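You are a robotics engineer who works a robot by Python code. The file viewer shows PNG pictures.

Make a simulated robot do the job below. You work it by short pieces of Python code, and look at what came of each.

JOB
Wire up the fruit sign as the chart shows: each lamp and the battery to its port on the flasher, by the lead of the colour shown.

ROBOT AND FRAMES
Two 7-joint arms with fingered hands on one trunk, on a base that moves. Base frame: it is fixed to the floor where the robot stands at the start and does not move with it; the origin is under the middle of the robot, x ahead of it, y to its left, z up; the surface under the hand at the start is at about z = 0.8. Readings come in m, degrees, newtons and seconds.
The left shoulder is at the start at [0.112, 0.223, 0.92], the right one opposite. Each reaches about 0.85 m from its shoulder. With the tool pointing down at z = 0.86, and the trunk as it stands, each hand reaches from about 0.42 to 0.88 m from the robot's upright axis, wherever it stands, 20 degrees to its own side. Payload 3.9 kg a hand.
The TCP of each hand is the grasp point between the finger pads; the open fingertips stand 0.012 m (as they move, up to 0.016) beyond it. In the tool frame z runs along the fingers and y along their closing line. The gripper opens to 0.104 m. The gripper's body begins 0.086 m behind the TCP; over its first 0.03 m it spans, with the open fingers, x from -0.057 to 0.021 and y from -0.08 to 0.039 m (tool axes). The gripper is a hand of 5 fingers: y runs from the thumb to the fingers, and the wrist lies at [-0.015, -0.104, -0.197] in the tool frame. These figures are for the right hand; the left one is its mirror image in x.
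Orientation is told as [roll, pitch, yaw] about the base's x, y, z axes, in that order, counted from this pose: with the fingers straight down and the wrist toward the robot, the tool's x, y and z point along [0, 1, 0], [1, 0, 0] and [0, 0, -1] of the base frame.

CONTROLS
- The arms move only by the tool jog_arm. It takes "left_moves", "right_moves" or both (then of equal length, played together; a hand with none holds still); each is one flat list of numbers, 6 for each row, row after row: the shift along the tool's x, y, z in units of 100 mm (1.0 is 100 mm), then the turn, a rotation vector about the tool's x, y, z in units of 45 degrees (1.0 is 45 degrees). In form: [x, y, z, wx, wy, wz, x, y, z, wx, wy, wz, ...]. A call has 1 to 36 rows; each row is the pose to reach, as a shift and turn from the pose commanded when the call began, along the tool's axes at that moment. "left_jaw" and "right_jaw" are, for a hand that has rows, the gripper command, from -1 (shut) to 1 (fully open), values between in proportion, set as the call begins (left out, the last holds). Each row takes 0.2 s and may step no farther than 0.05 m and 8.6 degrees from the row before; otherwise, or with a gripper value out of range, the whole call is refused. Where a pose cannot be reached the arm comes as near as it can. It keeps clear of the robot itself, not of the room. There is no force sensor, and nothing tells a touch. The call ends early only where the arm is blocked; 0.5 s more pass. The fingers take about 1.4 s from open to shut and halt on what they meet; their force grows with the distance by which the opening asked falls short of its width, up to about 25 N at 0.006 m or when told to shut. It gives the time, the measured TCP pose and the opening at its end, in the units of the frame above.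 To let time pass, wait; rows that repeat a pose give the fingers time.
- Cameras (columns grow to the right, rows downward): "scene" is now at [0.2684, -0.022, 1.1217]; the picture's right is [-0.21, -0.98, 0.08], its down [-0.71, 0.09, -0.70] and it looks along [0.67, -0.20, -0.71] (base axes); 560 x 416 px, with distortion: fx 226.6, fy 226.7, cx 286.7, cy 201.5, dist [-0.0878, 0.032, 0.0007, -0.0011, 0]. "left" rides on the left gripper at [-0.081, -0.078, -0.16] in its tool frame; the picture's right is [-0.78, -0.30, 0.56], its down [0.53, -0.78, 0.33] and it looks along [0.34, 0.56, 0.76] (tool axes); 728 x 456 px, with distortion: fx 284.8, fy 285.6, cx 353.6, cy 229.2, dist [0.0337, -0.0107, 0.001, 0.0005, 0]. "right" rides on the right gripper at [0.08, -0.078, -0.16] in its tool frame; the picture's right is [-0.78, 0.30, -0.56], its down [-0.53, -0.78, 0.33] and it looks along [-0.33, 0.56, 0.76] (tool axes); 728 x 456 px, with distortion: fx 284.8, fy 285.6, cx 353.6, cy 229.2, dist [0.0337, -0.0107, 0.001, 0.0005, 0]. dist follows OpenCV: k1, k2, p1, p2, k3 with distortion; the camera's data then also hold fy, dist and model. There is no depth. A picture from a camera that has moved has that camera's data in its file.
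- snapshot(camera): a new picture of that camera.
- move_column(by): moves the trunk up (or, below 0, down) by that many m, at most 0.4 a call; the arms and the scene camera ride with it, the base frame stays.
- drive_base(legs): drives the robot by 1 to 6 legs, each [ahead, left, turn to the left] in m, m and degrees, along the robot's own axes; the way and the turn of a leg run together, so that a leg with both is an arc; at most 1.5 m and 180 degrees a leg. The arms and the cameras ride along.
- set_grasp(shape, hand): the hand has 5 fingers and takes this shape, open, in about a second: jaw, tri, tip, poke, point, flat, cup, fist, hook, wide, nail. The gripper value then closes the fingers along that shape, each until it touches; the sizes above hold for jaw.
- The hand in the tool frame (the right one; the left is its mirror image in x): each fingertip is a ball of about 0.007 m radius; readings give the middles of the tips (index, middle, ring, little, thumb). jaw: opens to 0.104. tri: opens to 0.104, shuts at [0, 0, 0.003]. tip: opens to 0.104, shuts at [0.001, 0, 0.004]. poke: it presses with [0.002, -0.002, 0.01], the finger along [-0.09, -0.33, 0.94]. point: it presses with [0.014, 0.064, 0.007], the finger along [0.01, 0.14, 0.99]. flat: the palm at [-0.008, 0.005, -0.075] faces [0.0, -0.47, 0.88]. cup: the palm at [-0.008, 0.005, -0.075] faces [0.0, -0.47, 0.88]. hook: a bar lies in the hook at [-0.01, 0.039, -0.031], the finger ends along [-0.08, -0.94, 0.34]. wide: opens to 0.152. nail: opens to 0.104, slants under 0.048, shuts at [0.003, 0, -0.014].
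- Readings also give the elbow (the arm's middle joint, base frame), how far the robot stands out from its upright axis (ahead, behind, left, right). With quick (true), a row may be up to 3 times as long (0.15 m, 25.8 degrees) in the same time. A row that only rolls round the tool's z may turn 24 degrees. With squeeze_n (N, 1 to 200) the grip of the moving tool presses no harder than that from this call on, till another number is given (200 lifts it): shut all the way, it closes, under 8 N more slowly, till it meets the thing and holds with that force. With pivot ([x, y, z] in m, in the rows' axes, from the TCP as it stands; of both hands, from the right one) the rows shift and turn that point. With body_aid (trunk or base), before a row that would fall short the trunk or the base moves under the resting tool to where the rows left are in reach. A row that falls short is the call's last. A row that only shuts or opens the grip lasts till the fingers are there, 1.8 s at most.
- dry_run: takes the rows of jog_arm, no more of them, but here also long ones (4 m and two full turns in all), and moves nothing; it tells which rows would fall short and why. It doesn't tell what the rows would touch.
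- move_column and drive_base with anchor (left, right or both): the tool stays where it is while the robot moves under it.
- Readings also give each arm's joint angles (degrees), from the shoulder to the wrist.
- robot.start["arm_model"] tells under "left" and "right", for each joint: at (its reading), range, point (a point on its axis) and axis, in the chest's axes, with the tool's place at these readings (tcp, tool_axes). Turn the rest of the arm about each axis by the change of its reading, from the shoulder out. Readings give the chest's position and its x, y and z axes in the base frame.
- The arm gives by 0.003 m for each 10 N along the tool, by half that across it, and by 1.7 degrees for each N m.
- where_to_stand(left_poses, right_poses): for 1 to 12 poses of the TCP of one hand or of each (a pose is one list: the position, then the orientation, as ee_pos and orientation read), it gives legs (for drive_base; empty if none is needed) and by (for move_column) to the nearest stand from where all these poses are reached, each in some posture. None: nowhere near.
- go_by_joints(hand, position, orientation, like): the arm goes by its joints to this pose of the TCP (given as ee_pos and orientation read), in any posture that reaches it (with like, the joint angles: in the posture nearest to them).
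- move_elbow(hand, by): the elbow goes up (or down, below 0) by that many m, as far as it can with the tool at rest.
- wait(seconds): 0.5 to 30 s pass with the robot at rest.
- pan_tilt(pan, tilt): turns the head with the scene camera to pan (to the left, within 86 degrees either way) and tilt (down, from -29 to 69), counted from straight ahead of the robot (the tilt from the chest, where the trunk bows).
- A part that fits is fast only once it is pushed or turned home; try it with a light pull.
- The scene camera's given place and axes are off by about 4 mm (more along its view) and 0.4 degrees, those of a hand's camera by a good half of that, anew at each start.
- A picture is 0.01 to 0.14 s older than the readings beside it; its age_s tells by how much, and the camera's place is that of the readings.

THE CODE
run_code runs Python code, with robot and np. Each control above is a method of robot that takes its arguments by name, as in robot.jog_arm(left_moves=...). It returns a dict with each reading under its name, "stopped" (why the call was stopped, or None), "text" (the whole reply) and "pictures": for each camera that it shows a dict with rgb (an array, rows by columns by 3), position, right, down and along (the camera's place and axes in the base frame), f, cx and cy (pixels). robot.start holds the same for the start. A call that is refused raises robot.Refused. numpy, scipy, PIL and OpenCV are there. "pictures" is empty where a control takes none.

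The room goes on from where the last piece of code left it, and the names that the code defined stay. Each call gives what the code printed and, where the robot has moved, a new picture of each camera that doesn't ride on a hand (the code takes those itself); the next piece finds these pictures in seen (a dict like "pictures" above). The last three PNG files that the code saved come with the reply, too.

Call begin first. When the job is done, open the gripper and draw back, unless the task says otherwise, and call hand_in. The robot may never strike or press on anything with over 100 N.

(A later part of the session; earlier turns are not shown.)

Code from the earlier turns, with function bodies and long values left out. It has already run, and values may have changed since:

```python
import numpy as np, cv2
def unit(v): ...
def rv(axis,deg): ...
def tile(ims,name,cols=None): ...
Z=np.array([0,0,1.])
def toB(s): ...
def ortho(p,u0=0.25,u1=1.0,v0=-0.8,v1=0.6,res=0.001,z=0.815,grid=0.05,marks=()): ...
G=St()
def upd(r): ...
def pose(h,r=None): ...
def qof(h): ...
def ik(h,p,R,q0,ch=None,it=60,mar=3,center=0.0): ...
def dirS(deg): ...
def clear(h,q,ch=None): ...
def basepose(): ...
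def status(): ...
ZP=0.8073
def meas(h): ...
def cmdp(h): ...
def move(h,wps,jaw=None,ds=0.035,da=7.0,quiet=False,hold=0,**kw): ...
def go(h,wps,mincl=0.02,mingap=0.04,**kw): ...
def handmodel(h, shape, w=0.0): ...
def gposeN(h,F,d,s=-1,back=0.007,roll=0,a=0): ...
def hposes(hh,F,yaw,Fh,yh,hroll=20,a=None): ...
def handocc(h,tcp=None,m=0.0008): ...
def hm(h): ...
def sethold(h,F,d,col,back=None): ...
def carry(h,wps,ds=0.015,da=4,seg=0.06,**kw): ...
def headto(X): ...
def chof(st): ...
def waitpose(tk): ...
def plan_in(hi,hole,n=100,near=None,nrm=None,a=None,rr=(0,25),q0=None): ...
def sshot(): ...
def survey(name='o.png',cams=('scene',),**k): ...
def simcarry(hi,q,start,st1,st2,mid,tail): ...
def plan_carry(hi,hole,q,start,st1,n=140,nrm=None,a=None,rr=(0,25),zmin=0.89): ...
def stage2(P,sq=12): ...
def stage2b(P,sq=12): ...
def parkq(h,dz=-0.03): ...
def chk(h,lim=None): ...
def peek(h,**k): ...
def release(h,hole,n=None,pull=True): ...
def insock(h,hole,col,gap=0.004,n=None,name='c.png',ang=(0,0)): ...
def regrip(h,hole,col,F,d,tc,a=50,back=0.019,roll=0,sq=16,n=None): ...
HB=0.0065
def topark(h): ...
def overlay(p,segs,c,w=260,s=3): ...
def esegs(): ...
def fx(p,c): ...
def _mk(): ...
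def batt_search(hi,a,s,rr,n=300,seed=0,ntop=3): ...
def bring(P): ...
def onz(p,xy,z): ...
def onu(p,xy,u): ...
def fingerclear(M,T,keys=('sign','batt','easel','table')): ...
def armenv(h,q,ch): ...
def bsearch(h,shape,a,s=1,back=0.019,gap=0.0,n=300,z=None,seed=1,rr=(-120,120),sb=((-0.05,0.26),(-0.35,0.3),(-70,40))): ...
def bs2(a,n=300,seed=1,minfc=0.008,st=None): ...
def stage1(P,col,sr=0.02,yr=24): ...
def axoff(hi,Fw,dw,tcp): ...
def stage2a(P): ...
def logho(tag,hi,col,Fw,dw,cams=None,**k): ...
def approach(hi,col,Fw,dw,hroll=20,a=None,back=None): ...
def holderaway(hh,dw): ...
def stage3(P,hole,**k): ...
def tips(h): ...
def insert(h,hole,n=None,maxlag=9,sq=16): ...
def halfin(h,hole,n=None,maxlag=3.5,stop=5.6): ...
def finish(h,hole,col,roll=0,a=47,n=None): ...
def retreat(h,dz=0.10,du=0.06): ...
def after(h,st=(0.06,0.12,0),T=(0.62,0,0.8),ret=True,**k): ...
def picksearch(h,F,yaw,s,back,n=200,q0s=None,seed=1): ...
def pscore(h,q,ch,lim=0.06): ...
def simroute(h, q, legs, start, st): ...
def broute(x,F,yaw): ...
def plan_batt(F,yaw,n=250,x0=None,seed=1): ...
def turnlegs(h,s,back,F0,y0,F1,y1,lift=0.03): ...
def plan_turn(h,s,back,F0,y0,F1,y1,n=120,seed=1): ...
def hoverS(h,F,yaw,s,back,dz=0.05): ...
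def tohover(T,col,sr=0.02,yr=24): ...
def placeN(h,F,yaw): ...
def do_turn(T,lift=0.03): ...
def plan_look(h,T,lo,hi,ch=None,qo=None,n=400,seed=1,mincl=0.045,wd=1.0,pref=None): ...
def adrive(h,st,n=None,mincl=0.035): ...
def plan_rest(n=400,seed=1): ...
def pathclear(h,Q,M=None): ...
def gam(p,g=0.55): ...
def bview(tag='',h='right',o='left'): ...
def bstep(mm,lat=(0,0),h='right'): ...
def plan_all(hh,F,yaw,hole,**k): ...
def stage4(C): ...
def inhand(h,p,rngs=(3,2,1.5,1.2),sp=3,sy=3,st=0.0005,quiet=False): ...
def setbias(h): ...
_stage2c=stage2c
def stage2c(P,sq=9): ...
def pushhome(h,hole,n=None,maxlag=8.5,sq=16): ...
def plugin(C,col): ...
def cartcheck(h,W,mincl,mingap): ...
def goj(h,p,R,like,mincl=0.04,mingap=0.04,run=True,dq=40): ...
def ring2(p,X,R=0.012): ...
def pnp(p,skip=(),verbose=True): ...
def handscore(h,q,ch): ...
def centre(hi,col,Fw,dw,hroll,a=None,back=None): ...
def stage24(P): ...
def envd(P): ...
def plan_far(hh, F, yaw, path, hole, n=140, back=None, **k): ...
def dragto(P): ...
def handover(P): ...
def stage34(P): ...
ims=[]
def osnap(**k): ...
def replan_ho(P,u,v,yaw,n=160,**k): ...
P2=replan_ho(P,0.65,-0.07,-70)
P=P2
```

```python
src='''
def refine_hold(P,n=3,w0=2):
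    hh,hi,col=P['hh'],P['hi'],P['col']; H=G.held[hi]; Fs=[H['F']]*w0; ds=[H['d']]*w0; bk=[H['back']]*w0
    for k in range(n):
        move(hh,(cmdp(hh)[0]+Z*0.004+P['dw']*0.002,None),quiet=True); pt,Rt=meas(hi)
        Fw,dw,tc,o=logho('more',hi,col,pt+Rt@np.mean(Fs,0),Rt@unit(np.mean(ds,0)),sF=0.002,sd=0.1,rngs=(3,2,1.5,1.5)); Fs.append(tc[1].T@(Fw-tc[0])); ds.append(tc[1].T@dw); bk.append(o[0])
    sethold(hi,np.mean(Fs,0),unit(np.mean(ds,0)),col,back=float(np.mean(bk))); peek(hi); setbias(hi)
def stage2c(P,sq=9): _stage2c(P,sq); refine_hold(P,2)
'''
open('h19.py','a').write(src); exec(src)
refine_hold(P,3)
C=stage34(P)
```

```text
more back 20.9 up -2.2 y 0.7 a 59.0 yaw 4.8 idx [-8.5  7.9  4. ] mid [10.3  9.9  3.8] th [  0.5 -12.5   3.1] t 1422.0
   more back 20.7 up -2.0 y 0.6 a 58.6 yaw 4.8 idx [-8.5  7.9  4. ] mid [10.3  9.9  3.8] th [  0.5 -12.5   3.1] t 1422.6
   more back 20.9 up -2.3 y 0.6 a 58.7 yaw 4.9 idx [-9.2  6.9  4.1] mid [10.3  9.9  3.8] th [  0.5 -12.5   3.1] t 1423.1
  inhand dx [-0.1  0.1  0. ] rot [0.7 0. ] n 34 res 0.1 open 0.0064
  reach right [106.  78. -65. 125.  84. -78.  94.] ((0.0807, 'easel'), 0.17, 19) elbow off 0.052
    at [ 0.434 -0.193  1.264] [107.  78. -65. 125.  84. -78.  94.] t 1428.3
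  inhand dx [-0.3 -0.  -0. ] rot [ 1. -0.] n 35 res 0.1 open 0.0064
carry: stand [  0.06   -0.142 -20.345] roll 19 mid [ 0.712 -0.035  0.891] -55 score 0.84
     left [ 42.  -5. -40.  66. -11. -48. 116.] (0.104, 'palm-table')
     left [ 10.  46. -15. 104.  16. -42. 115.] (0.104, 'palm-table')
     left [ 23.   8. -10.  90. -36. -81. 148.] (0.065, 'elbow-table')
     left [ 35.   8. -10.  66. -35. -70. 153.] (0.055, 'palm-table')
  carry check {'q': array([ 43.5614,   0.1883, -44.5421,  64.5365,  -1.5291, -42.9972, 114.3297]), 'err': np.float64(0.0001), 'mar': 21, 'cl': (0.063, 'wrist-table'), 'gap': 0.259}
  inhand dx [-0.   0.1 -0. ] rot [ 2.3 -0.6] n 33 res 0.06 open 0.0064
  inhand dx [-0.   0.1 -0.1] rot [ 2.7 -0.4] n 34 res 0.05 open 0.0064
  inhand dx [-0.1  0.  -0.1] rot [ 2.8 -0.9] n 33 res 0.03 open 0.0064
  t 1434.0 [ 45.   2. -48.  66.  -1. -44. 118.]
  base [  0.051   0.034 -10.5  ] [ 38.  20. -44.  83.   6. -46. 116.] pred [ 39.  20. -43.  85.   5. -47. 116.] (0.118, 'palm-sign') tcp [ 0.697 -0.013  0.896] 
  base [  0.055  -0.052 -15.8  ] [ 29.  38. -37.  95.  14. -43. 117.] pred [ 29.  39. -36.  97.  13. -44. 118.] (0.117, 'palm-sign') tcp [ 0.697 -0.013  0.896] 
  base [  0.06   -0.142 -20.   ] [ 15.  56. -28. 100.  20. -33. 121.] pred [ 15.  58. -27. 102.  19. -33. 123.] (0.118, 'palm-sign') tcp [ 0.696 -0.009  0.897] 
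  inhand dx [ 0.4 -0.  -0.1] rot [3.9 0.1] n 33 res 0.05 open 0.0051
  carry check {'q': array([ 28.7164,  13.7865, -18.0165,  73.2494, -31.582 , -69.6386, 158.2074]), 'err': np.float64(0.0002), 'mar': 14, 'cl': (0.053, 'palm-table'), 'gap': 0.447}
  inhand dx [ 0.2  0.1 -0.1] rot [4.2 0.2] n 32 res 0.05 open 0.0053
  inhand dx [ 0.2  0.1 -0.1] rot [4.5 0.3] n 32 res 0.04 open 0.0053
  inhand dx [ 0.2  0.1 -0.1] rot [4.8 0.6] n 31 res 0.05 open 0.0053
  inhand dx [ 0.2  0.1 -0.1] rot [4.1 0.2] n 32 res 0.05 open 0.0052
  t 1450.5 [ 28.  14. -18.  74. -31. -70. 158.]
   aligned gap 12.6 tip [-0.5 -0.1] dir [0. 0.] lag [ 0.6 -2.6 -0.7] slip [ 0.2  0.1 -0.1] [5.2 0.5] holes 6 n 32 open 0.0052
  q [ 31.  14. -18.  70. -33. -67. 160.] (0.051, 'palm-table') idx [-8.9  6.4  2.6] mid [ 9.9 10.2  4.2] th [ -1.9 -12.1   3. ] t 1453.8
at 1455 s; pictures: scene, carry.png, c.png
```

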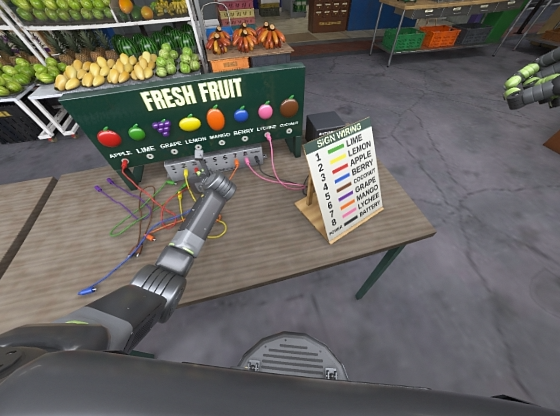

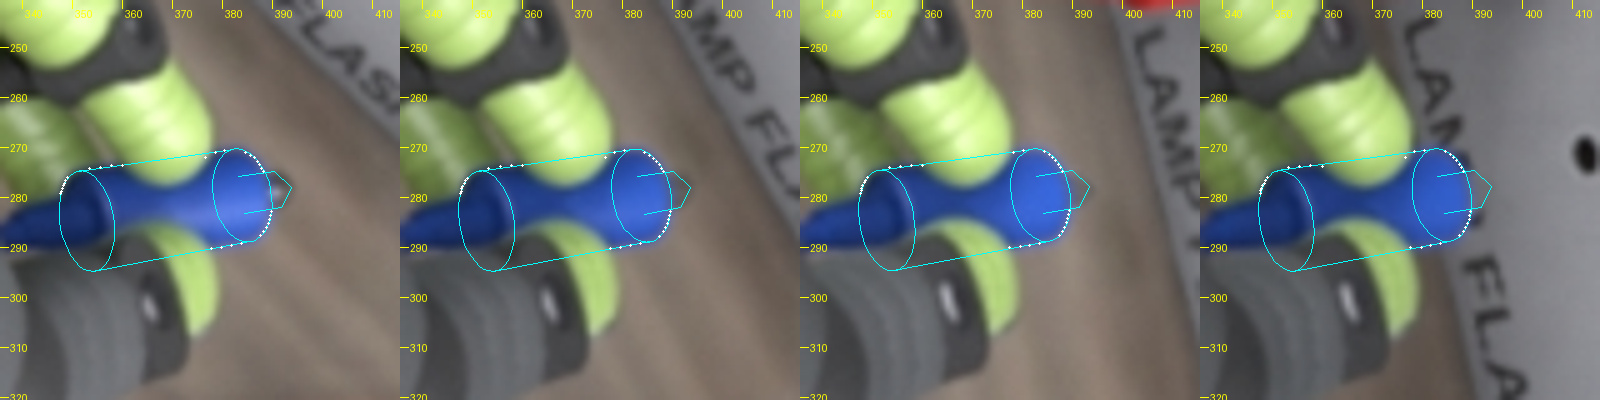

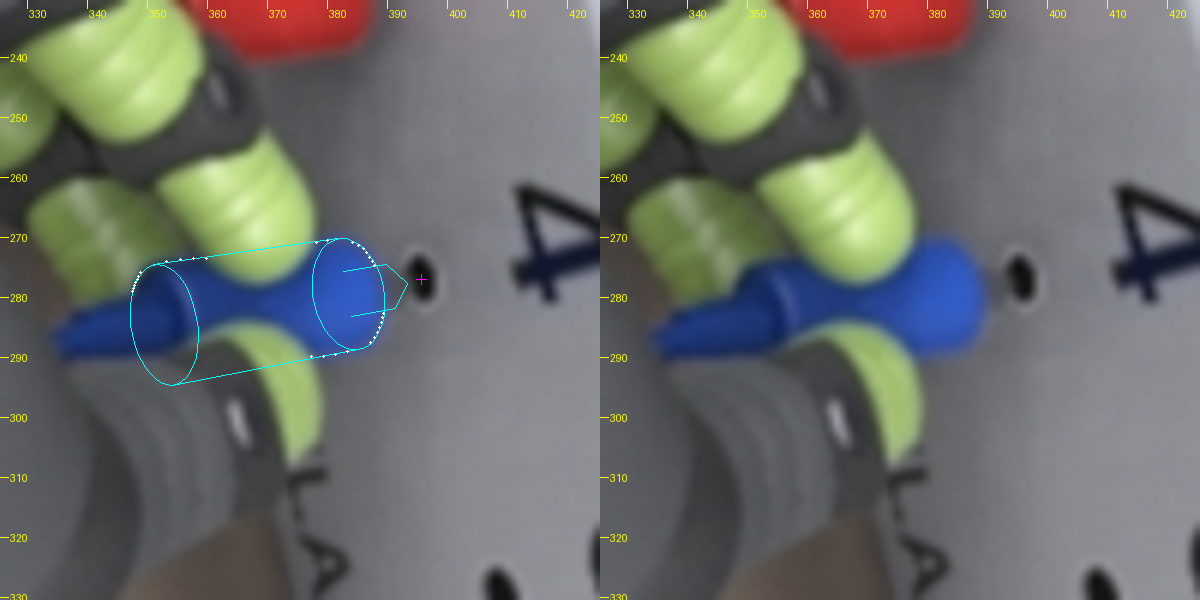

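```python
plugin(C,'blue')
```

```text
start gap 12.6 tip [-0.3 -0.1] dir [0.  0.1] lag [ 0.6 -2.5 -0.8] slip [ 0.2  0.1 -0.1] [5.1 0.5] holes 6 n 32 open 0.0052
   +1.2 gap 11.5 tip [ 0.5 -0.7] dir [0.  0.1] lag [ 0.6 -1.8 -1.4] slip [ 0.2  0.1 -0.1] [5.  0.5] holes 6 n 32 open 0.0052
   +1.2 gap 10.9 tip [-0.5  0. ] dir [-0.   0.1] lag [-0.1 -2.6 -1. ] slip [ 0.2  0.1 -0.1] [5.1 0.4] holes 6 n 31 open 0.0052
   +1.2 gap 10.1 tip [-0.8  0.5] dir [-0.2  0.1] lag [-0.5 -2.7 -0.5] slip [ 0.2  0.1 -0.1] [5.2 0.3] holes 6 n 32 open 0.0052
   +1.2 gap 8.8 tip [0.1 0.3] dir [0.3 0.3] lag [-0.3 -2.1 -0.8] slip [ 0.1  0.1 -0.1] [4.8 0.6] holes 6 n 31 open 0.0052
   +1.2 gap 8.2 tip [0.1 0.4] dir [0.4 0.9] lag [-0.8 -2.2 -1.1] slip [-0.   0.2 -0.1] [4.2 0.5] holes 6 n 31 open 0.0052
   +1.2 gap 7.8 tip [0.2 0.3] dir [0.2 1.3] lag [-1.5 -2.1 -1.4] slip [-0.1  0.1 -0. ] [3.9 0.2] holes 6 n 31 open 0.0052
   +1.5 gap 7.1 tip [0.1 0.2] dir [-0.4  1.5] lag [-2.1 -1.7 -1.6] slip [-0.2  0.1 -0.1] [ 3.9 -0.5] holes 6 n 31 open 0.0052
   +1.5 gap 6.7 tip [0.1 0.4] dir [-1.1  1.5] lag [-3.  -1.3 -1.4] slip [-0.5  0.  -0.1] [ 4.  -1.2] holes 6 n 32 open 0.0052
   +1.5 gap 6.2 tip [0.1 0.4] dir [-1.3  2.4] lag [-3.9 -1.2 -1.9] slip [-0.6 -0.  -0.1] [ 3.3 -1.6] holes 6 n 32 open 0.0052
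   +1.5 gap 5.7 tip [0.1 0.3] dir [-1.3  2.9] lag [-4.6 -1.2 -2.2] slip [-0.8 -0.  -0.1] [ 2.9 -1.8] holes 6 n 31 open 0.0052
   +1.5 gap 5.2 tip [0.  0.3] dir [-1.6  2.1] lag [-5.3 -1.1 -1.8] slip [-1.2  0.  -0.1] [ 3.6 -1.9] holes 6 n 32 open 0.0052
   +1.5 gap 5.1 tip [-0.   0.8] dir [-2.6  0.9] lag [-6.  -0.8 -0.6] slip [-1.8  0.1 -0.1] [ 5.1 -2.6] holes 6 n 30 open 0.0047
   +1.5 gap 4.9 tip [-0.   0.7] dir [-2.4  1.1] lag [-7.3 -0.9 -0.8] slip [-1.8  0.1 -0.1] [ 4.9 -2.6] holes 6 n 31 open 0.0047
   +1.5 gap 4.4 tip [-0.   0.6] dir [-3.   0.8] lag [-8.1 -0.6 -0.8] slip [-2.1  0.1 -0.1] [ 5.2 -3.1] holes 6 n 30 open 0.0048
   +1.5 gap 2.3 tip [-0.2  0.8] dir [-3.  1.] lag [-7.4 -0.7 -0.6] slip [-2.2 -0.  -0.2] [ 5.1 -3. ] holes 6 n 31 open 0.0048
   +1.5 gap 1.8 tip [-0.3  0.7] dir [-3.2  0.6] lag [-8.4 -0.6 -0.5] slip [-2.1 -0.  -0.1] [ 5.5 -3.1] holes 6 n 31 open 0.0048
   +1.5 gap 0.9 tip [-0.3  0.7] dir [-3.2  0. ] lag [-8.8 -0.6 -0.2] slip [-2.3 -0.  -0.2] [ 6. -3.] holes 6 n 33 open 0.0048
  too much lag, slip or drift
  NOT home
   -7.7 gap 0.9 tip [-0.1  1. ] dir [-1.9  0.5] lag [-1.9 -1.3 -0.2] slip [-1.5  0.2 -0.1] [ 5.4 -1.8] holes 6 n 30 open 0.0047
  in socket p4 gap 0.6 tilt(left,up) [-2.7 -1.3] off [0.2 0.1] n 56 res 0.06 holes 6
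  regrip err [ 1.   2.5 -1.9] 18.4
  in socket p4 gap 0.5 tilt(left,up) [-2.1 -2.1] off [0.1 0. ] n 56 res 0.06 holes 6
  regrip err [1.7 2.7 0.7] 1.0
  in socket p4 gap 0.5 tilt(left,up) [-2.  -2.2] off [0.1 0. ] n 56 res 0.05 holes 5
  regrip err [0.8 1.7 1.2] 0.1
  in socket p4 gap 0.3 tilt(left,up) [-2.3 -1.5] off [0.1 0. ] n 56 res 0.07 holes 5
  in socket p4 gap 0.0 tilt(left,up) [ 1.1 -1.1] off [-0.2 -0. ] n 34 res 0.06 holes 5
  in socket p4 gap 0.1 tilt(left,up) [ 1.1 -1.2] off [-0.1 -0. ] n 35 res 0.04 holes 5
  in socket p4 gap -0.0 tilt(left,up) [ 2.6 -0.4] off [-0.2 -0. ] n 33 res 0.05 holes 5
  a 44 open 0.0001 [[-0.0072, -0.0024, 0.0021], [0.0058, 0.0039, 0.0039]] [0.0005, -0.0173, 0.0035]
   start gap -0.1 tip [ 0.2 -0.5] dir [ 2.6 -1.1] lag [-1.9 -3.4  0.5] slip [ 0. -0. -0.] [0.7 0.3] holes 5 n 33 open 0.0001
   +1.5 gap 0.6 tip [-0.3  1.2] dir [ 0.4 -1.6] lag [-1.9 -4.1  2.3] slip [-2.1  1.3  0.5] [ 1.9 -1.2] holes 5 n 33 open 0.0001
   +1.5 gap 0.6 tip [-0.2  0.9] dir [ 0.3 -1.9] lag [-3.1 -3.7  2.2] slip [-2.5  1.1  0.4] [ 2.  -1.4] holes 5 n 32 open 0.0001
  home
   -1.6 gap 0.2 tip [-0.1  0.1] dir [ 0.5 -2. ] lag [-2.9 -3.8  1.5] slip [-0.5  1.1  0.3] [ 2.1 -1.4] holes 5 n 33 open 0.0001
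   -2.0 gap 0.2 tip [-0.1  0.2] dir [ 0.4 -1.5] lag [-1.2 -3.7  1.4] slip [-0.3  1.1  0.4] [ 1.8 -1.7] holes 5 n 33 open 0.0001
  light pull: gap 0.2 -> 0.2
   +1.5 gap 0.2 tip [-0.1 -0. ] dir [ 0.5 -1.9] lag [-2.6 -3.7  1.4] slip [-0.4  1.1  0.3] [ 2.1 -1.6] holes 5 n 32 open 0.0001
  seated? p4 blue gap -0.0 n 56 res 0.17 holes 7
at 1488 s; pictures: scene, c.png, s.png
```

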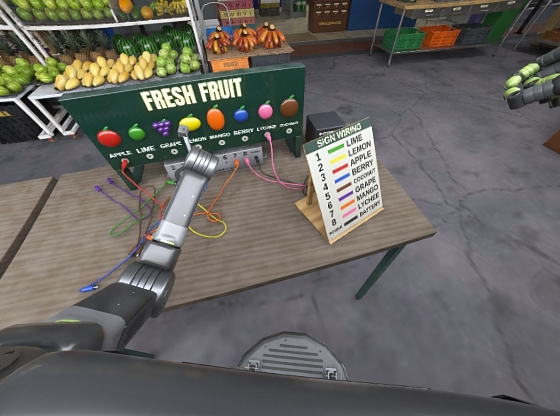

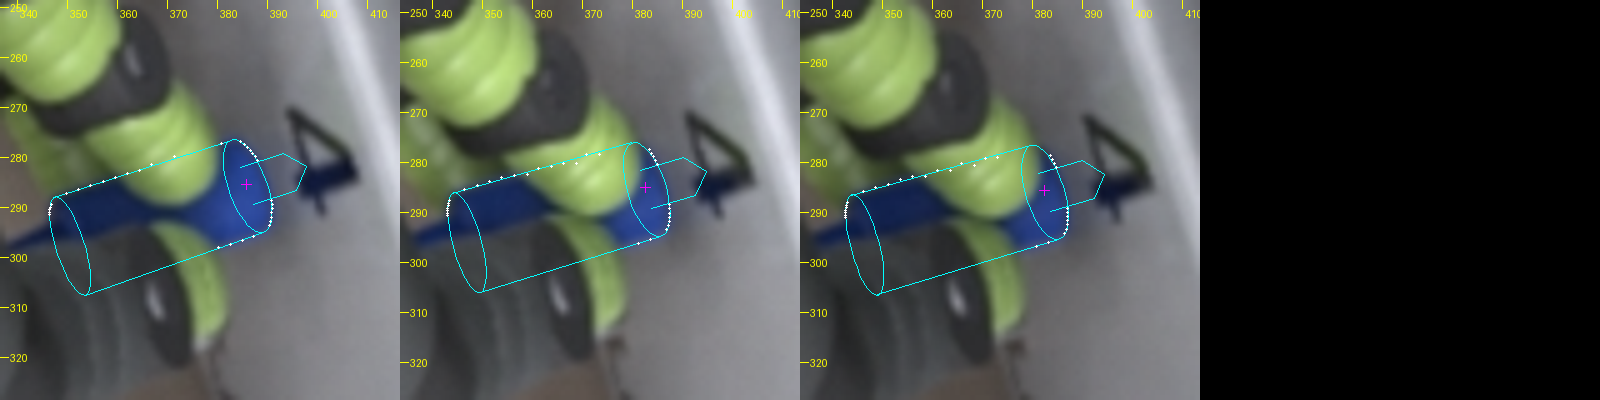

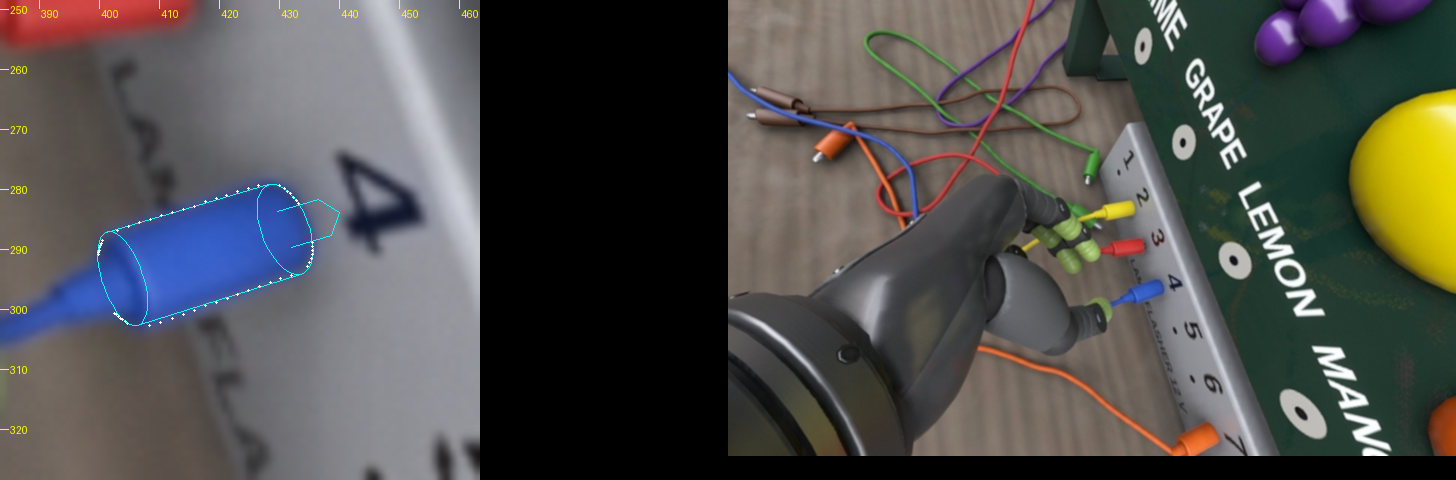

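```python
s=open('h19.py').read(); i=s.rindex('def pushhome'); s=s[i:s.index('def plugin',i)].replace('if lag>maxlag or',"if lag>maxlag+(2 if L['gap']<3 else 0) or"); exec(s); open('h19.py','a').write('\n'+s)
after('left',st=(0.05,0.2,0),T=(0.58,0.15,0.8),u0=0.3,v0=-0.3,v1=0.58,res=0.00068)
```

```text
no straight way; by joints
  goj left [ 67.  80. -35. 131.  75. -74.  95.] 0.0 {'cl': (0.096, 'elbow-table'), 'tip': 0.077, 'gap': 0.43, 'self': np.float64(0.096)}
left gbj [ 0.5462 -0.0308  1.2004] [ 67.  80. -34. 131.  75. -74.  95.] t 1493.7
  sweep (0.252, 'right tip')
base [ 0.053  0.192 -0.4  ] t 1497.1
at 1498 s; pictures: scene, o.png
```

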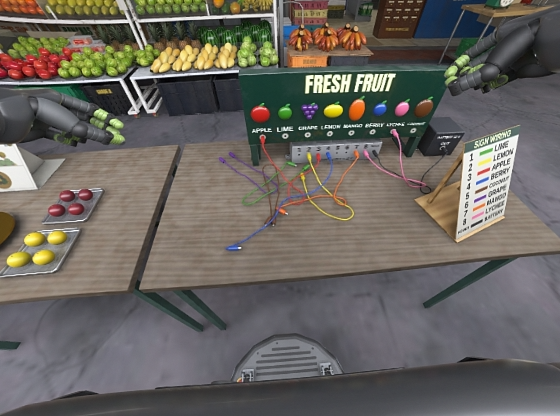

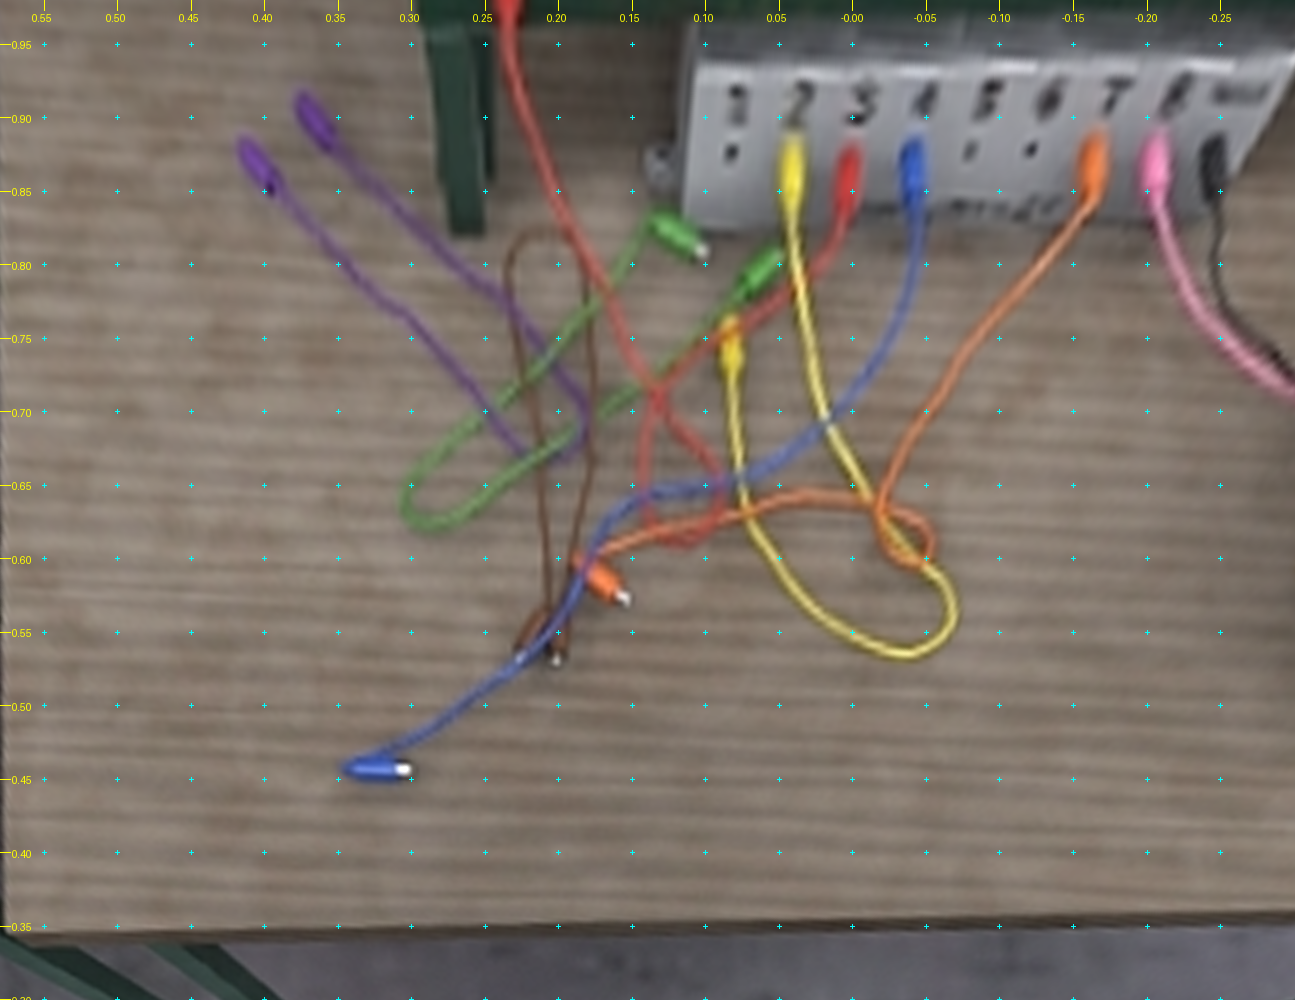

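```python
upd(robot.set_grasp(shape='poke',hand='left')); print(G.r['left_fingertips'],G.r['left_opening'])
src='''
def pokepose(h,X,wd,lean=0):
    # fingertip ball centre at X; wd: direction of the wrist (sign-frame degrees); lean: tool tilted toward the wrist
    y=-dirS(wd); z=-Z; R=np.array([np.cross(y,z),y,z]).T; R=rv(np.cross(Z,dirS(wd)),lean)@R
    return np.array(X)-R@np.array(G.r[h+'_fingertips'][0]),R
_hm=hm
def hm(h):
    if G.r[h+'_shape']=='poke':
        P_,r_=handmodel(h,'tip',-0.011); return P_,r_
    return _hm(h)
_handocc=handocc
def handocc(h,tcp=None,m=0.0008):
    if G.r[h+'_shape']=='poke':
        p,R=tcp or pose(h); t=np.array(G.r[h+'_fingertips'][0]); return [(p+R@(t+np.array([0,0.33,-0.94])*k),0.009) for k in np.arange(0,0.05,0.005)]
    return _handocc(h,tcp,m)
'''
open('h19.py','a').write(src); exec(src)
T=pokepose('left',toB([0.47,0.32,0.90]),170); q,e=ik('left',*T,np.array([60,30,-80,110,40,-70,60.]),mar=6,it=50); print(q.round(0),e,clear('left',q))
```

```text
[[-0.0019, 0.0062, 0.005], [0.0092, -0.0047, -0.0417], [0.0253, -0.0068, -0.0514], [0.0377, -0.0092, -0.0555], [-0.0115, 0.0015, -0.0389]] 0.0
[ 61.  49. -78. 126.  34. -78.  69.] 5.238825534454798e-06 (0.17, 'palm-table')
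at 1500 s; pictures: scene
```

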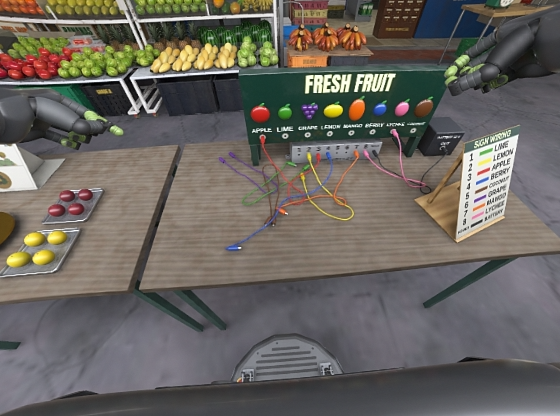

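```python
import os,inspect,glob
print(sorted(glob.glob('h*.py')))
status()
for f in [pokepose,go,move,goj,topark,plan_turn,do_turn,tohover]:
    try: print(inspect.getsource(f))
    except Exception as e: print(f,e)
```

```text
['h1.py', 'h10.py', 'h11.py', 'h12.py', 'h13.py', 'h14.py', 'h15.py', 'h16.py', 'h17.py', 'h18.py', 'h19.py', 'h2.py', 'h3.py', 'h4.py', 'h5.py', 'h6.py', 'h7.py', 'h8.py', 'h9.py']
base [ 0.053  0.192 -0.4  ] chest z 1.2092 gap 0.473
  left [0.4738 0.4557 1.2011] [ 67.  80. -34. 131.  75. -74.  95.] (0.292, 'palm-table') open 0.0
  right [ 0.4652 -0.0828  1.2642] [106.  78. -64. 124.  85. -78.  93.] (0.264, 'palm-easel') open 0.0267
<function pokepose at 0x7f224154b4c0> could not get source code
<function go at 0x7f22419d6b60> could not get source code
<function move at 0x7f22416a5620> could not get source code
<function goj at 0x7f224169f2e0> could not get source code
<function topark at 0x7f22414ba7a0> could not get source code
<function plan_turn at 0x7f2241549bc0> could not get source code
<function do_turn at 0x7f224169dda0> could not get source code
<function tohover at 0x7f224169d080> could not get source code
at 1500 s; pictures: none, as the robot has not moved
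```

```python
import re,ast
SRC={}
for i in range(1,20):
    t=open(f'h{i}.py').read()
    try: tr=ast.parse(t)
    except Exception as e: print(i,e); continue
    L=t.split('\n')
    for n in tr.body:
        if isinstance(n,(ast.FunctionDef,ast.ClassDef)):
            SRC[n.name]=(i,'\n'.join(L[n.lineno-1:n.end_lineno]))
def src(*names):
    for n in names:
        print('#',SRC[n][0] if n in SRC else 'n/a'); print(SRC[n][1] if n in SRC else n)
for n,(i,s) in SRC.items(): print(i,s.split('\n')[0][4:150])
```

```text
1 ori2R(o): return Rot.from_euler('xyz',o,degrees=True).as_matrix()@R0
1 R2ori(R): return Rot.from_matrix(R@R0.T).as_euler('xyz',degrees=True)
1 unit(v):
1 rv(axis,deg): return Rot.from_rotvec(unit(axis)*np.radians(deg)).as_matrix()
1 Kof(p): return np.array([[p['f'],0,p['cx']],[0,p['fy'],p['cy']],[0,0,1.]])
1 camR(p):
1 ray(p,u,v):
1 proj(p,X):
1 onplane(p,u,v,z):
1 onpl(p,u,v,P,n):
1 tri(obs):
1 save(p,name,scale=1):
1 cropim(p,c,w=60,h=None,s=8,marks=None,grid=10):
1 tile(ims,name,cols=None):
1 snap(c): return robot.snapshot(camera=c)['pictures'][c]
2 s St: pass
2 upd(r):
2 pose(h,r=None):
2 qof(h): return np.array(G.r[h+'_joint angles'],float)
2 chest(r=None):
2 _rod(a,t):
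2 fk(h,q,ch=None):
2 ik(h,p,R,q0,ch=None,it=60,mar=3,center=0.0):
2 margin(h,q):
2 interp(p0,Ra,p1,Rb,ds=0.035,da=7.0,ease=True):
2 rows_from(p0,Ra,path):
2 play(h,path,jaw=None,base=None,**kw):
2 perr(h,p,R):
11 move(h,wps,jaw=None,ds=0.035,da=7.0,quiet=False,hold=0,**kw):
2 grip(h,jaw,**kw):
3 gR(h,d,a,s,roll=0):
3 dirS(deg): return np.cos(np.radians(deg))*U+np.sin(np.radians(deg))*V
3 stand(u,v,z=1.1525,head=-20.2,pitch=3.3):
3 sols(h,p,R,ch=None,n=10,center=1.0):
4 look(h,C,T,spin,al=None):
4 track(h,wps,q=None,start=None,ch=None):
4 dry(h,wps):
5 _box(P,lo,hi):
5 set_easel(FL,FR,TL,TR,BL,BR):
19 envd(P):
5 spheres(h,q,ch=None):
5 clear(h,q,ch=None):
5 armgap(ql,qr,ch=None):
5 basepose():
5 leg(frm,to):
11 drive(*a,**k):
5 status():
6 other(h): return 'left' if h=='right' else 'right'
6 check(h,wps,q=None,start=None,ch=None,qo=None):
11 go(h,wps,mincl=0.02,mingap=0.04,**kw):
6 settle(h,p,R,tol=0.0004,tola=0.25,n=3,quiet=True):
6 shot(h):
7 fix(p,he=None):
7 patch(p,X,e1,e2,half,res):
7 findhole(p,X,search=0.008):
8 cyl_pts(c,F,d,rb,lb,ns=14,nr=14,srange=(0.06,0.94),rear=True):
8 edge_obs(p,F,d,rb,lb,rng=3.0,mode='chroma',occl=(),**kw):
8 fitplug(views,x0,f2pose,prior=None,mode='chroma',rngs=(4,2.5,1.5,1.5),occl=(),**kw):
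8 drawplug(p,F,d,E=None,w=70,s=7,extra=(),rb=None,lb=None):
8 sph(az,el=0): return np.cos(el)*(np.cos(az)*U+np.sin(az)*V)+np.sin(el)*Z
9 gpose(h,F,d,a=None,s=1,back=0.017,roll=0,dz=0.0):
9 selfd(h,q,ch):
9 stand_ok(u,v,hd):
9 qscore(h,q,ch):
9 evalstand(h,poses,st,z=None,q0=None):
9 findstand(h,poses,n=250,z=None,near=None,show=3,q0=None):
9 up(pz,dz): return (pz[0]+Z*dz,pz[1])
9 armclear(h,q,ch):
9 rob2B(p,R):
9 parkpose(h):
11 gbj(*a):
10 likeness(im,col):
10 coarse(p,col,F,yaw,sr=0.015,yr=20):
19 handocc(h,tcp=None,m=0.0008):
10 locate(h,col,F,yaw,sr=0.015,yr=20,p=None,name='c.png'):
10 jawof(w): return w/0.052-1
10 hover(h,F,yaw,a=None,s=1,bk=0.03,dz=0.04):
10 tcp_of(p):
11 meas(h):
11 sync(h=None):
11 cmdp(h): return G.cmd[h]
11 merr(h):
12 findlook(h,T,Cs,n=400,mincl=0.035,mingap=0.06,qo=None,via=0.12,seed=0,amax=140):
12 cam_of(h,tcp):
12 setcam(p,pos,R):
12 bestshot(h):
12 tcp_fix(p):
12 toolcam(p):
19 pnp(p,skip=(),verbose=True):
19 inhand(h,p,rngs=(3,2,1.5,1.2),sp=3,sy=3,st=0.0005,quiet=False):
12 aim(h,X,n,gap,roll=0,F=None,d=None):
12 view(h,hole,n=None,name='c.png',skip=(),**kw):
13 fit_table(h,col,p,F,yaw,rngs=(3,2,1.5,1.5),z=None):
13 pick(h,col,F,yaw,a=None,s=1,back=0.016,sq=5,press=0.0,lift=0.012):
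16 align(h,hole,gap,n=None,tol=0.35,it=4,rot=True,**kw):
14 _caps(ch,rad):
14 handmodel(h,shape,w=0.0):
14 handgap(A,TA,B,TB):
14 gposeN(h,F,d,s=-1,back=0.007,roll=0,a=0):
14 gposeT(h,F,d,a=55,s=1,back=0.0195,roll=0):
14 hposes(hh,F,yaw,Fh,yh,hroll=20,a=None):
14 insposes(hi,hole,a=None,roll=0,n=None):
14 findstand2(jobs,n=200,near=None,show=True,z=None):
14 setshape(h,sh,w=0.027):
14 hoverN(h,F,yaw,dz=0.05,fw=0.02):
19 hm(h):
19 pickN(h,col,F,yaw,back=None,sq=5,press=0.0005,lift=0.016,s=-1):
18 chk(h,lim=None):
15 heldW(h,tcp=None):
15 fit2(h,col,F0,d0,name='c.png',sF=0.002,sd=0.15,rngs=(4,3,2,1.5,1.5),cams=('left','right')):
15 tipclear(h,q,ch=None):
15 checkj(h,q1,q0=None,ch=None,qo=None):
19 goj(h,p,R,like,mincl=0.04,mingap=0.04,run=True,dq=40):
15 takepose(hi,Fw,dw,hroll=20,a=None,back=None):
19 approach(hi,col,Fw,dw,hroll=20,a=None,back=None):
18 peek(h,**k):
16 sethold(h,F,d,col,back=None):
16 carry(h,wps,ds=0.015,da=4,seg=0.06,**kw):
16 step(h,hole,mm,n=None,lat=(0,0),**kw):
16 qview(h,hole,n=None,tag='',**kw):
16 seated(h,hole,col,p=None,n=None,name='c.png'):
16 sweep(u,v,hd,turn_first=True):
16 sdrive(u,v,hd,mincl=0.05):
17 survey(name='o.png',cams=('scene',),**k):
16 headto(X):
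17 _opt(f,x0,lo,hi,sig,n,seed=1,seeds=()):
17 chof(st): return stand(st[0],st[1],G.r['chest position'][2],st[2]-20.2)
19 handscore(h,q,ch):
17 waitpose(tk): return (tk[0]-tk[1][:,2]*0.07,tk[1])
17 plan_ho(hh,F,yaw,n=160,goal=None,zr=(0.875,0.90),ur=(0.46,0.70),wmove=1.5,wyaw=0.004,seeds=()):
17 plan_in(hi,hole,n=100,near=None,nrm=None,a=None,rr=(0,25),q0=None):
17 sshot():
19 simcarry(hi,q,start,st1,st2,mid,tail):
17 plan_carry(hi,hole,q,start,st1,n=140,nrm=None,a=None,rr=(0,25),zmin=0.89):
19 plan_all(hh,F,yaw,hole,**k):
19 stage1(P,col,sr=0.02,yr=24):
18 stage2(P,sq=12):
18 stage2b(P,sq=12):
18 parkq(h,dz=-0.03):
19 stage3(P,hole,**k):
19 stage4(C):
19 insert(h,hole,n=None,maxlag=9,sq=16):
18 release(h,hole,n=None,pull=True):
18 insock(h,hole,col,gap=0.004,n=None,name='c.png',ang=(0,0)):
18 regrip(h,hole,col,F,d,tc,a=50,back=0.019,roll=0,sq=16,n=None):
19 retreat(h,dz=0.10,du=0.06):
18 topark(h):
18 _mk():
18 bring(P):
19 fingerclear(M,T,keys=('sign','batt','easel','table')):
19 bsearch(h,shape,a,s=1,back=0.019,gap=0.0,n=300,z=None,seed=1,rr=(-120,120),sb=((-0.05,0.26),(-0.35,0.3),(-70,40))):
19 armenv(h,q,ch):
19 axoff(hi,Fw,dw,tcp):
19 logho(tag,hi,col,Fw,dw,cams=None,**k):
19 stage2a(P):
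19 centre(hi,col,Fw,dw,hroll,a=None,back=None):
19 holderaway(hh,dw):
19 tips(h):
19 halfin(h,hole,n=None,maxlag=3.5,stop=5.6):
19 finish(h,hole,col,roll=0,a=47,n=None):
19 after(h,st=(0.06,0.12,0),T=(0.62,0,0.8),ret=True,**k):
19 pscore(h,q,ch,lim=0.06):
19 simroute(h,q,legs,start,st):
19 broute(x,F,yaw):
19 plan_batt(F,yaw,n=250,x0=None,seed=1):
19 turnlegs(h,s,back,F0,y0,F1,y1,lift=0.03):
19 plan_turn(h,s,back,F0,y0,F1,y1,n=120,seed=1):
19 hoverS(h,F,yaw,s,back,dz=0.05):
19 tohover(T,col,sr=0.02,yr=24):
19 placeN(h,F,yaw):
19 do_turn(T,lift=0.03):
19 plan_look(h,T,lo,hi,ch=None,qo=None,n=400,seed=1,mincl=0.045,wd=1.0,pref=None):
19 adrive(h,st,n=None,mincl=0.035):
19 ringc(p,X,R=0.012,n=None):
19 gam(p,g=0.55):
19 bview(tag='',h='right',o='left'):
19 bstep(mm,lat=(0,0),h='right'):
19 stage2c(P,sq=9): _stage2c(P,sq); refine_hold(P,2)
19 setbias(h): G.held[h]['bias']=G.held[h]['x']*0.65
19 pushhome(h,hole,n=None,maxlag=8.5,sq=16):
19 plugin(C,col):
19 cartcheck(h,W,mincl,mingap):
19 ring2(p,X,R=0.012):
19 stage24(P):
19 plan_far(hh,F,yaw,path,hole,n=140,back=None,**k):
19 dragto(P):
19 handover(P):
19 stage34(P):
19 refine_hold(P,n=3,w0=2):
19 pokepose(h,X,wd,lean=0):
at 1500 s; pictures: none, as the robot has not moved
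```

```python
src('go','move','goj','check','topark','pokepose','plan_turn','turnlegs','tohover','do_turn','placeN','pickN','hoverS','gposeN')
```

```text
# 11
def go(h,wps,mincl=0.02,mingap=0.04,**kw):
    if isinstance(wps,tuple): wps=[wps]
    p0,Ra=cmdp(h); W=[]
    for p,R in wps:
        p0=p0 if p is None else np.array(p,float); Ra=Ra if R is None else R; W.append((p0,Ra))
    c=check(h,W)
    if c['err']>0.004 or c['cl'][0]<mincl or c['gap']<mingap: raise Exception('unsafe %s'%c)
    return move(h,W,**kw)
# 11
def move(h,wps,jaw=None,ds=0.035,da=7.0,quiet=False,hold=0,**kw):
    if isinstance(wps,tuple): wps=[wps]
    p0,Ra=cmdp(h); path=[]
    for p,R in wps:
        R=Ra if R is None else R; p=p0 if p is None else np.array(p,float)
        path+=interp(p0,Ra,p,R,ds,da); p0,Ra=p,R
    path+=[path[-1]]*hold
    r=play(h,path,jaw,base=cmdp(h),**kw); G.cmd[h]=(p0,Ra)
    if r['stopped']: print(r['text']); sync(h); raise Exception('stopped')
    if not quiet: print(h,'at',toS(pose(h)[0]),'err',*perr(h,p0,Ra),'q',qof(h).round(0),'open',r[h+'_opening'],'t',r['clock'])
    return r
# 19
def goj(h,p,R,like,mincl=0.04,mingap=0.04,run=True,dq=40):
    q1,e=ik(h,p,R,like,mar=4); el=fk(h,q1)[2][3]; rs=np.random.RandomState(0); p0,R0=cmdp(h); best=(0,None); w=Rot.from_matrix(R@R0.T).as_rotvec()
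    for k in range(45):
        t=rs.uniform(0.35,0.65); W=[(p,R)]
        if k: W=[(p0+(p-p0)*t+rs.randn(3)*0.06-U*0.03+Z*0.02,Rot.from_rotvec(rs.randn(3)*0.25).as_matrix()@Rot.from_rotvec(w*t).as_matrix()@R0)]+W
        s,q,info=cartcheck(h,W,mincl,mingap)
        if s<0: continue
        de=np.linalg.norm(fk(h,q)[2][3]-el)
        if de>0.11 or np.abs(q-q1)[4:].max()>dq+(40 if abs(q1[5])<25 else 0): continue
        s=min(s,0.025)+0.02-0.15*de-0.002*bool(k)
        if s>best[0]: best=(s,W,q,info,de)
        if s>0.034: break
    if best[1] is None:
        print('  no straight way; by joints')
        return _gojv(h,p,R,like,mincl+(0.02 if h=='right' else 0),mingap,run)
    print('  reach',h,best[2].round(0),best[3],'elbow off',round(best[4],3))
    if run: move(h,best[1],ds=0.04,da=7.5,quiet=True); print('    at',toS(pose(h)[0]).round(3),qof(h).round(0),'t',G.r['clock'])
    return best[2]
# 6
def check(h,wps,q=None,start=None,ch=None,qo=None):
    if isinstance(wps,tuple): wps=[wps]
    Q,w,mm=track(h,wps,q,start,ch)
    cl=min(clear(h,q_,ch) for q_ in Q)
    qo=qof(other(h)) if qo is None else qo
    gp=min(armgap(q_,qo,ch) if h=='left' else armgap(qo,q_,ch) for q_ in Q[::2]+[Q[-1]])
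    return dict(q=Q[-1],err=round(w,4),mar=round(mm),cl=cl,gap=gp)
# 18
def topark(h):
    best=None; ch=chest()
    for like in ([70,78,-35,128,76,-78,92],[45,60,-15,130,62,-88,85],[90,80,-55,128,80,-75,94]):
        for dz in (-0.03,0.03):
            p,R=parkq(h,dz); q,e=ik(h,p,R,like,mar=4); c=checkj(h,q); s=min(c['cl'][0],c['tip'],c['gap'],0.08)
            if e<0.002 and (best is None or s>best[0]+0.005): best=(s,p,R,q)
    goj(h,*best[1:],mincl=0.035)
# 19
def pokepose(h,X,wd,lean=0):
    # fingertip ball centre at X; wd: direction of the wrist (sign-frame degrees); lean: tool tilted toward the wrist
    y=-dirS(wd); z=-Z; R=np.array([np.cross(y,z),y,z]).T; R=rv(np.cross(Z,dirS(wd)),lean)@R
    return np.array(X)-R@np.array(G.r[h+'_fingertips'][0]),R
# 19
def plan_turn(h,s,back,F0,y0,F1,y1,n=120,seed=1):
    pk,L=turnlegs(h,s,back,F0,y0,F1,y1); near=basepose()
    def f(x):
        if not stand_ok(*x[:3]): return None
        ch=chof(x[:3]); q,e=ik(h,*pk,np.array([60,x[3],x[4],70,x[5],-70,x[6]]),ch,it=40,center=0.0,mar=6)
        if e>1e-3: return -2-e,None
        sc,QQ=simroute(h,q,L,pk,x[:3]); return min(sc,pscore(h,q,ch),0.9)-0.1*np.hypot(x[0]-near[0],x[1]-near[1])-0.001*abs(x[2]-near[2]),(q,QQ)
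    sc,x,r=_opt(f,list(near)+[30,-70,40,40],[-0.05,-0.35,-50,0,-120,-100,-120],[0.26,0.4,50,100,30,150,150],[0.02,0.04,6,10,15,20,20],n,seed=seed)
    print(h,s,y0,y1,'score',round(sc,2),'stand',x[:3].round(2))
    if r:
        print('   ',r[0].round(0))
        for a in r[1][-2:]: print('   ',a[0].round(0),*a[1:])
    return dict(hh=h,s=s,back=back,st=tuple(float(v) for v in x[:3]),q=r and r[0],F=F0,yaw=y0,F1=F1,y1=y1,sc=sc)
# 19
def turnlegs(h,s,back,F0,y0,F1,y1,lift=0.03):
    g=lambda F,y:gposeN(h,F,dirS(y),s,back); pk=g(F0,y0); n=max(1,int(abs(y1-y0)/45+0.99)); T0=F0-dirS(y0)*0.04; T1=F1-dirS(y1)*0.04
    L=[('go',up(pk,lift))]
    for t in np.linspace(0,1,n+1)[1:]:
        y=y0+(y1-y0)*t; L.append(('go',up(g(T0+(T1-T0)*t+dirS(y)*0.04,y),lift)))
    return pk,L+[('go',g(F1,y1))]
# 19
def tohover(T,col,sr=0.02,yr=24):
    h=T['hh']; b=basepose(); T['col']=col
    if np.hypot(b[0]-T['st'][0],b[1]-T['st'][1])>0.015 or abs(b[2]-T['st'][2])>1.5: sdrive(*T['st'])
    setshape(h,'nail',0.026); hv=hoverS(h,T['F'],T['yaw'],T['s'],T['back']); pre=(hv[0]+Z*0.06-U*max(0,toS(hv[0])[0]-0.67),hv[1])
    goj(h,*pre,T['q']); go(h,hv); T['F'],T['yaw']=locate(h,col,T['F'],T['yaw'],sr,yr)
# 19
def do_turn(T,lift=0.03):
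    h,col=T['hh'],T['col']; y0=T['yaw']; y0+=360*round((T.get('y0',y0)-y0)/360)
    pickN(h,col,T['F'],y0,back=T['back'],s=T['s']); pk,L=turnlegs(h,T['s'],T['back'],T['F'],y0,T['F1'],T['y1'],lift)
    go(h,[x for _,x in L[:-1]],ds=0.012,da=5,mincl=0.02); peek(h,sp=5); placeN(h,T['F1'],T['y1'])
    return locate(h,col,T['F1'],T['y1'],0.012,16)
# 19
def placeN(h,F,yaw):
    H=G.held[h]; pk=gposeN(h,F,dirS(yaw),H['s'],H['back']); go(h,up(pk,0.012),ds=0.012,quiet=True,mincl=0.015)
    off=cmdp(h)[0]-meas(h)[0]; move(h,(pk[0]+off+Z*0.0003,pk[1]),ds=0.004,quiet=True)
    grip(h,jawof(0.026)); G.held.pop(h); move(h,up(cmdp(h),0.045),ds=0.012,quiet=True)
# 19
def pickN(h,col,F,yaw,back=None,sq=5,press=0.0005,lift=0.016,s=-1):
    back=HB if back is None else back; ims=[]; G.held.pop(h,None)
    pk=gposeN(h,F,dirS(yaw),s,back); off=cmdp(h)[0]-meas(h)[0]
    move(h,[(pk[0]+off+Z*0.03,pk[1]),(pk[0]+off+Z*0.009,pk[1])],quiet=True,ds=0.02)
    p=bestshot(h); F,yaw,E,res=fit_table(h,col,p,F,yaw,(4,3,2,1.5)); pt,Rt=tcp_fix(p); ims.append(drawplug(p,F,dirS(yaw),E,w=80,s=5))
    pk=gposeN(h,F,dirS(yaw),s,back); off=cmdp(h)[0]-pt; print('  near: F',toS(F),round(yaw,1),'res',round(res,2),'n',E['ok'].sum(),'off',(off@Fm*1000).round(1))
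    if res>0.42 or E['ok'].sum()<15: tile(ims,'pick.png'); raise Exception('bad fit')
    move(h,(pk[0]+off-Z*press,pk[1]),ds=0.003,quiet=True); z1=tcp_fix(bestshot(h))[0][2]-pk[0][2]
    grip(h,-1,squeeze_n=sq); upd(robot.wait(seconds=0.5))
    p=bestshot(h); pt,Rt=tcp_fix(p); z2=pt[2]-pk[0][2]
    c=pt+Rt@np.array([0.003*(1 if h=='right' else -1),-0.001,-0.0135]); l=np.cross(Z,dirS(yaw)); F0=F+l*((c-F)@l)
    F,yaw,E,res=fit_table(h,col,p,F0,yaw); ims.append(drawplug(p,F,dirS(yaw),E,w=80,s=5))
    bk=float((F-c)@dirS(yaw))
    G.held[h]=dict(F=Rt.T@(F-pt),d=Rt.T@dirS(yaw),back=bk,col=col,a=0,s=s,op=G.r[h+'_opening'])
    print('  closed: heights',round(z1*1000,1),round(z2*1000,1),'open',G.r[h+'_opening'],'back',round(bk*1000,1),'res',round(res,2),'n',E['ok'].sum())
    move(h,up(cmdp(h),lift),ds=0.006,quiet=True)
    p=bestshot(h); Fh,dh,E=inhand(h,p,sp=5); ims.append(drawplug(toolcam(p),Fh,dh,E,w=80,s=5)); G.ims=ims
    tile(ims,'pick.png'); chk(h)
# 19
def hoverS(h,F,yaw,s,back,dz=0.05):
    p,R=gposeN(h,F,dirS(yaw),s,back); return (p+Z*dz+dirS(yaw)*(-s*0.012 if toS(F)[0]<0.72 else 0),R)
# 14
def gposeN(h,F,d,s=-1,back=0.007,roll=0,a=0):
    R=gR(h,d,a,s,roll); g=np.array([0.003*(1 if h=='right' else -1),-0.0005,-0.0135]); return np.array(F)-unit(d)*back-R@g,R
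at 1500 s; pictures: none, as the robot has not moved
```

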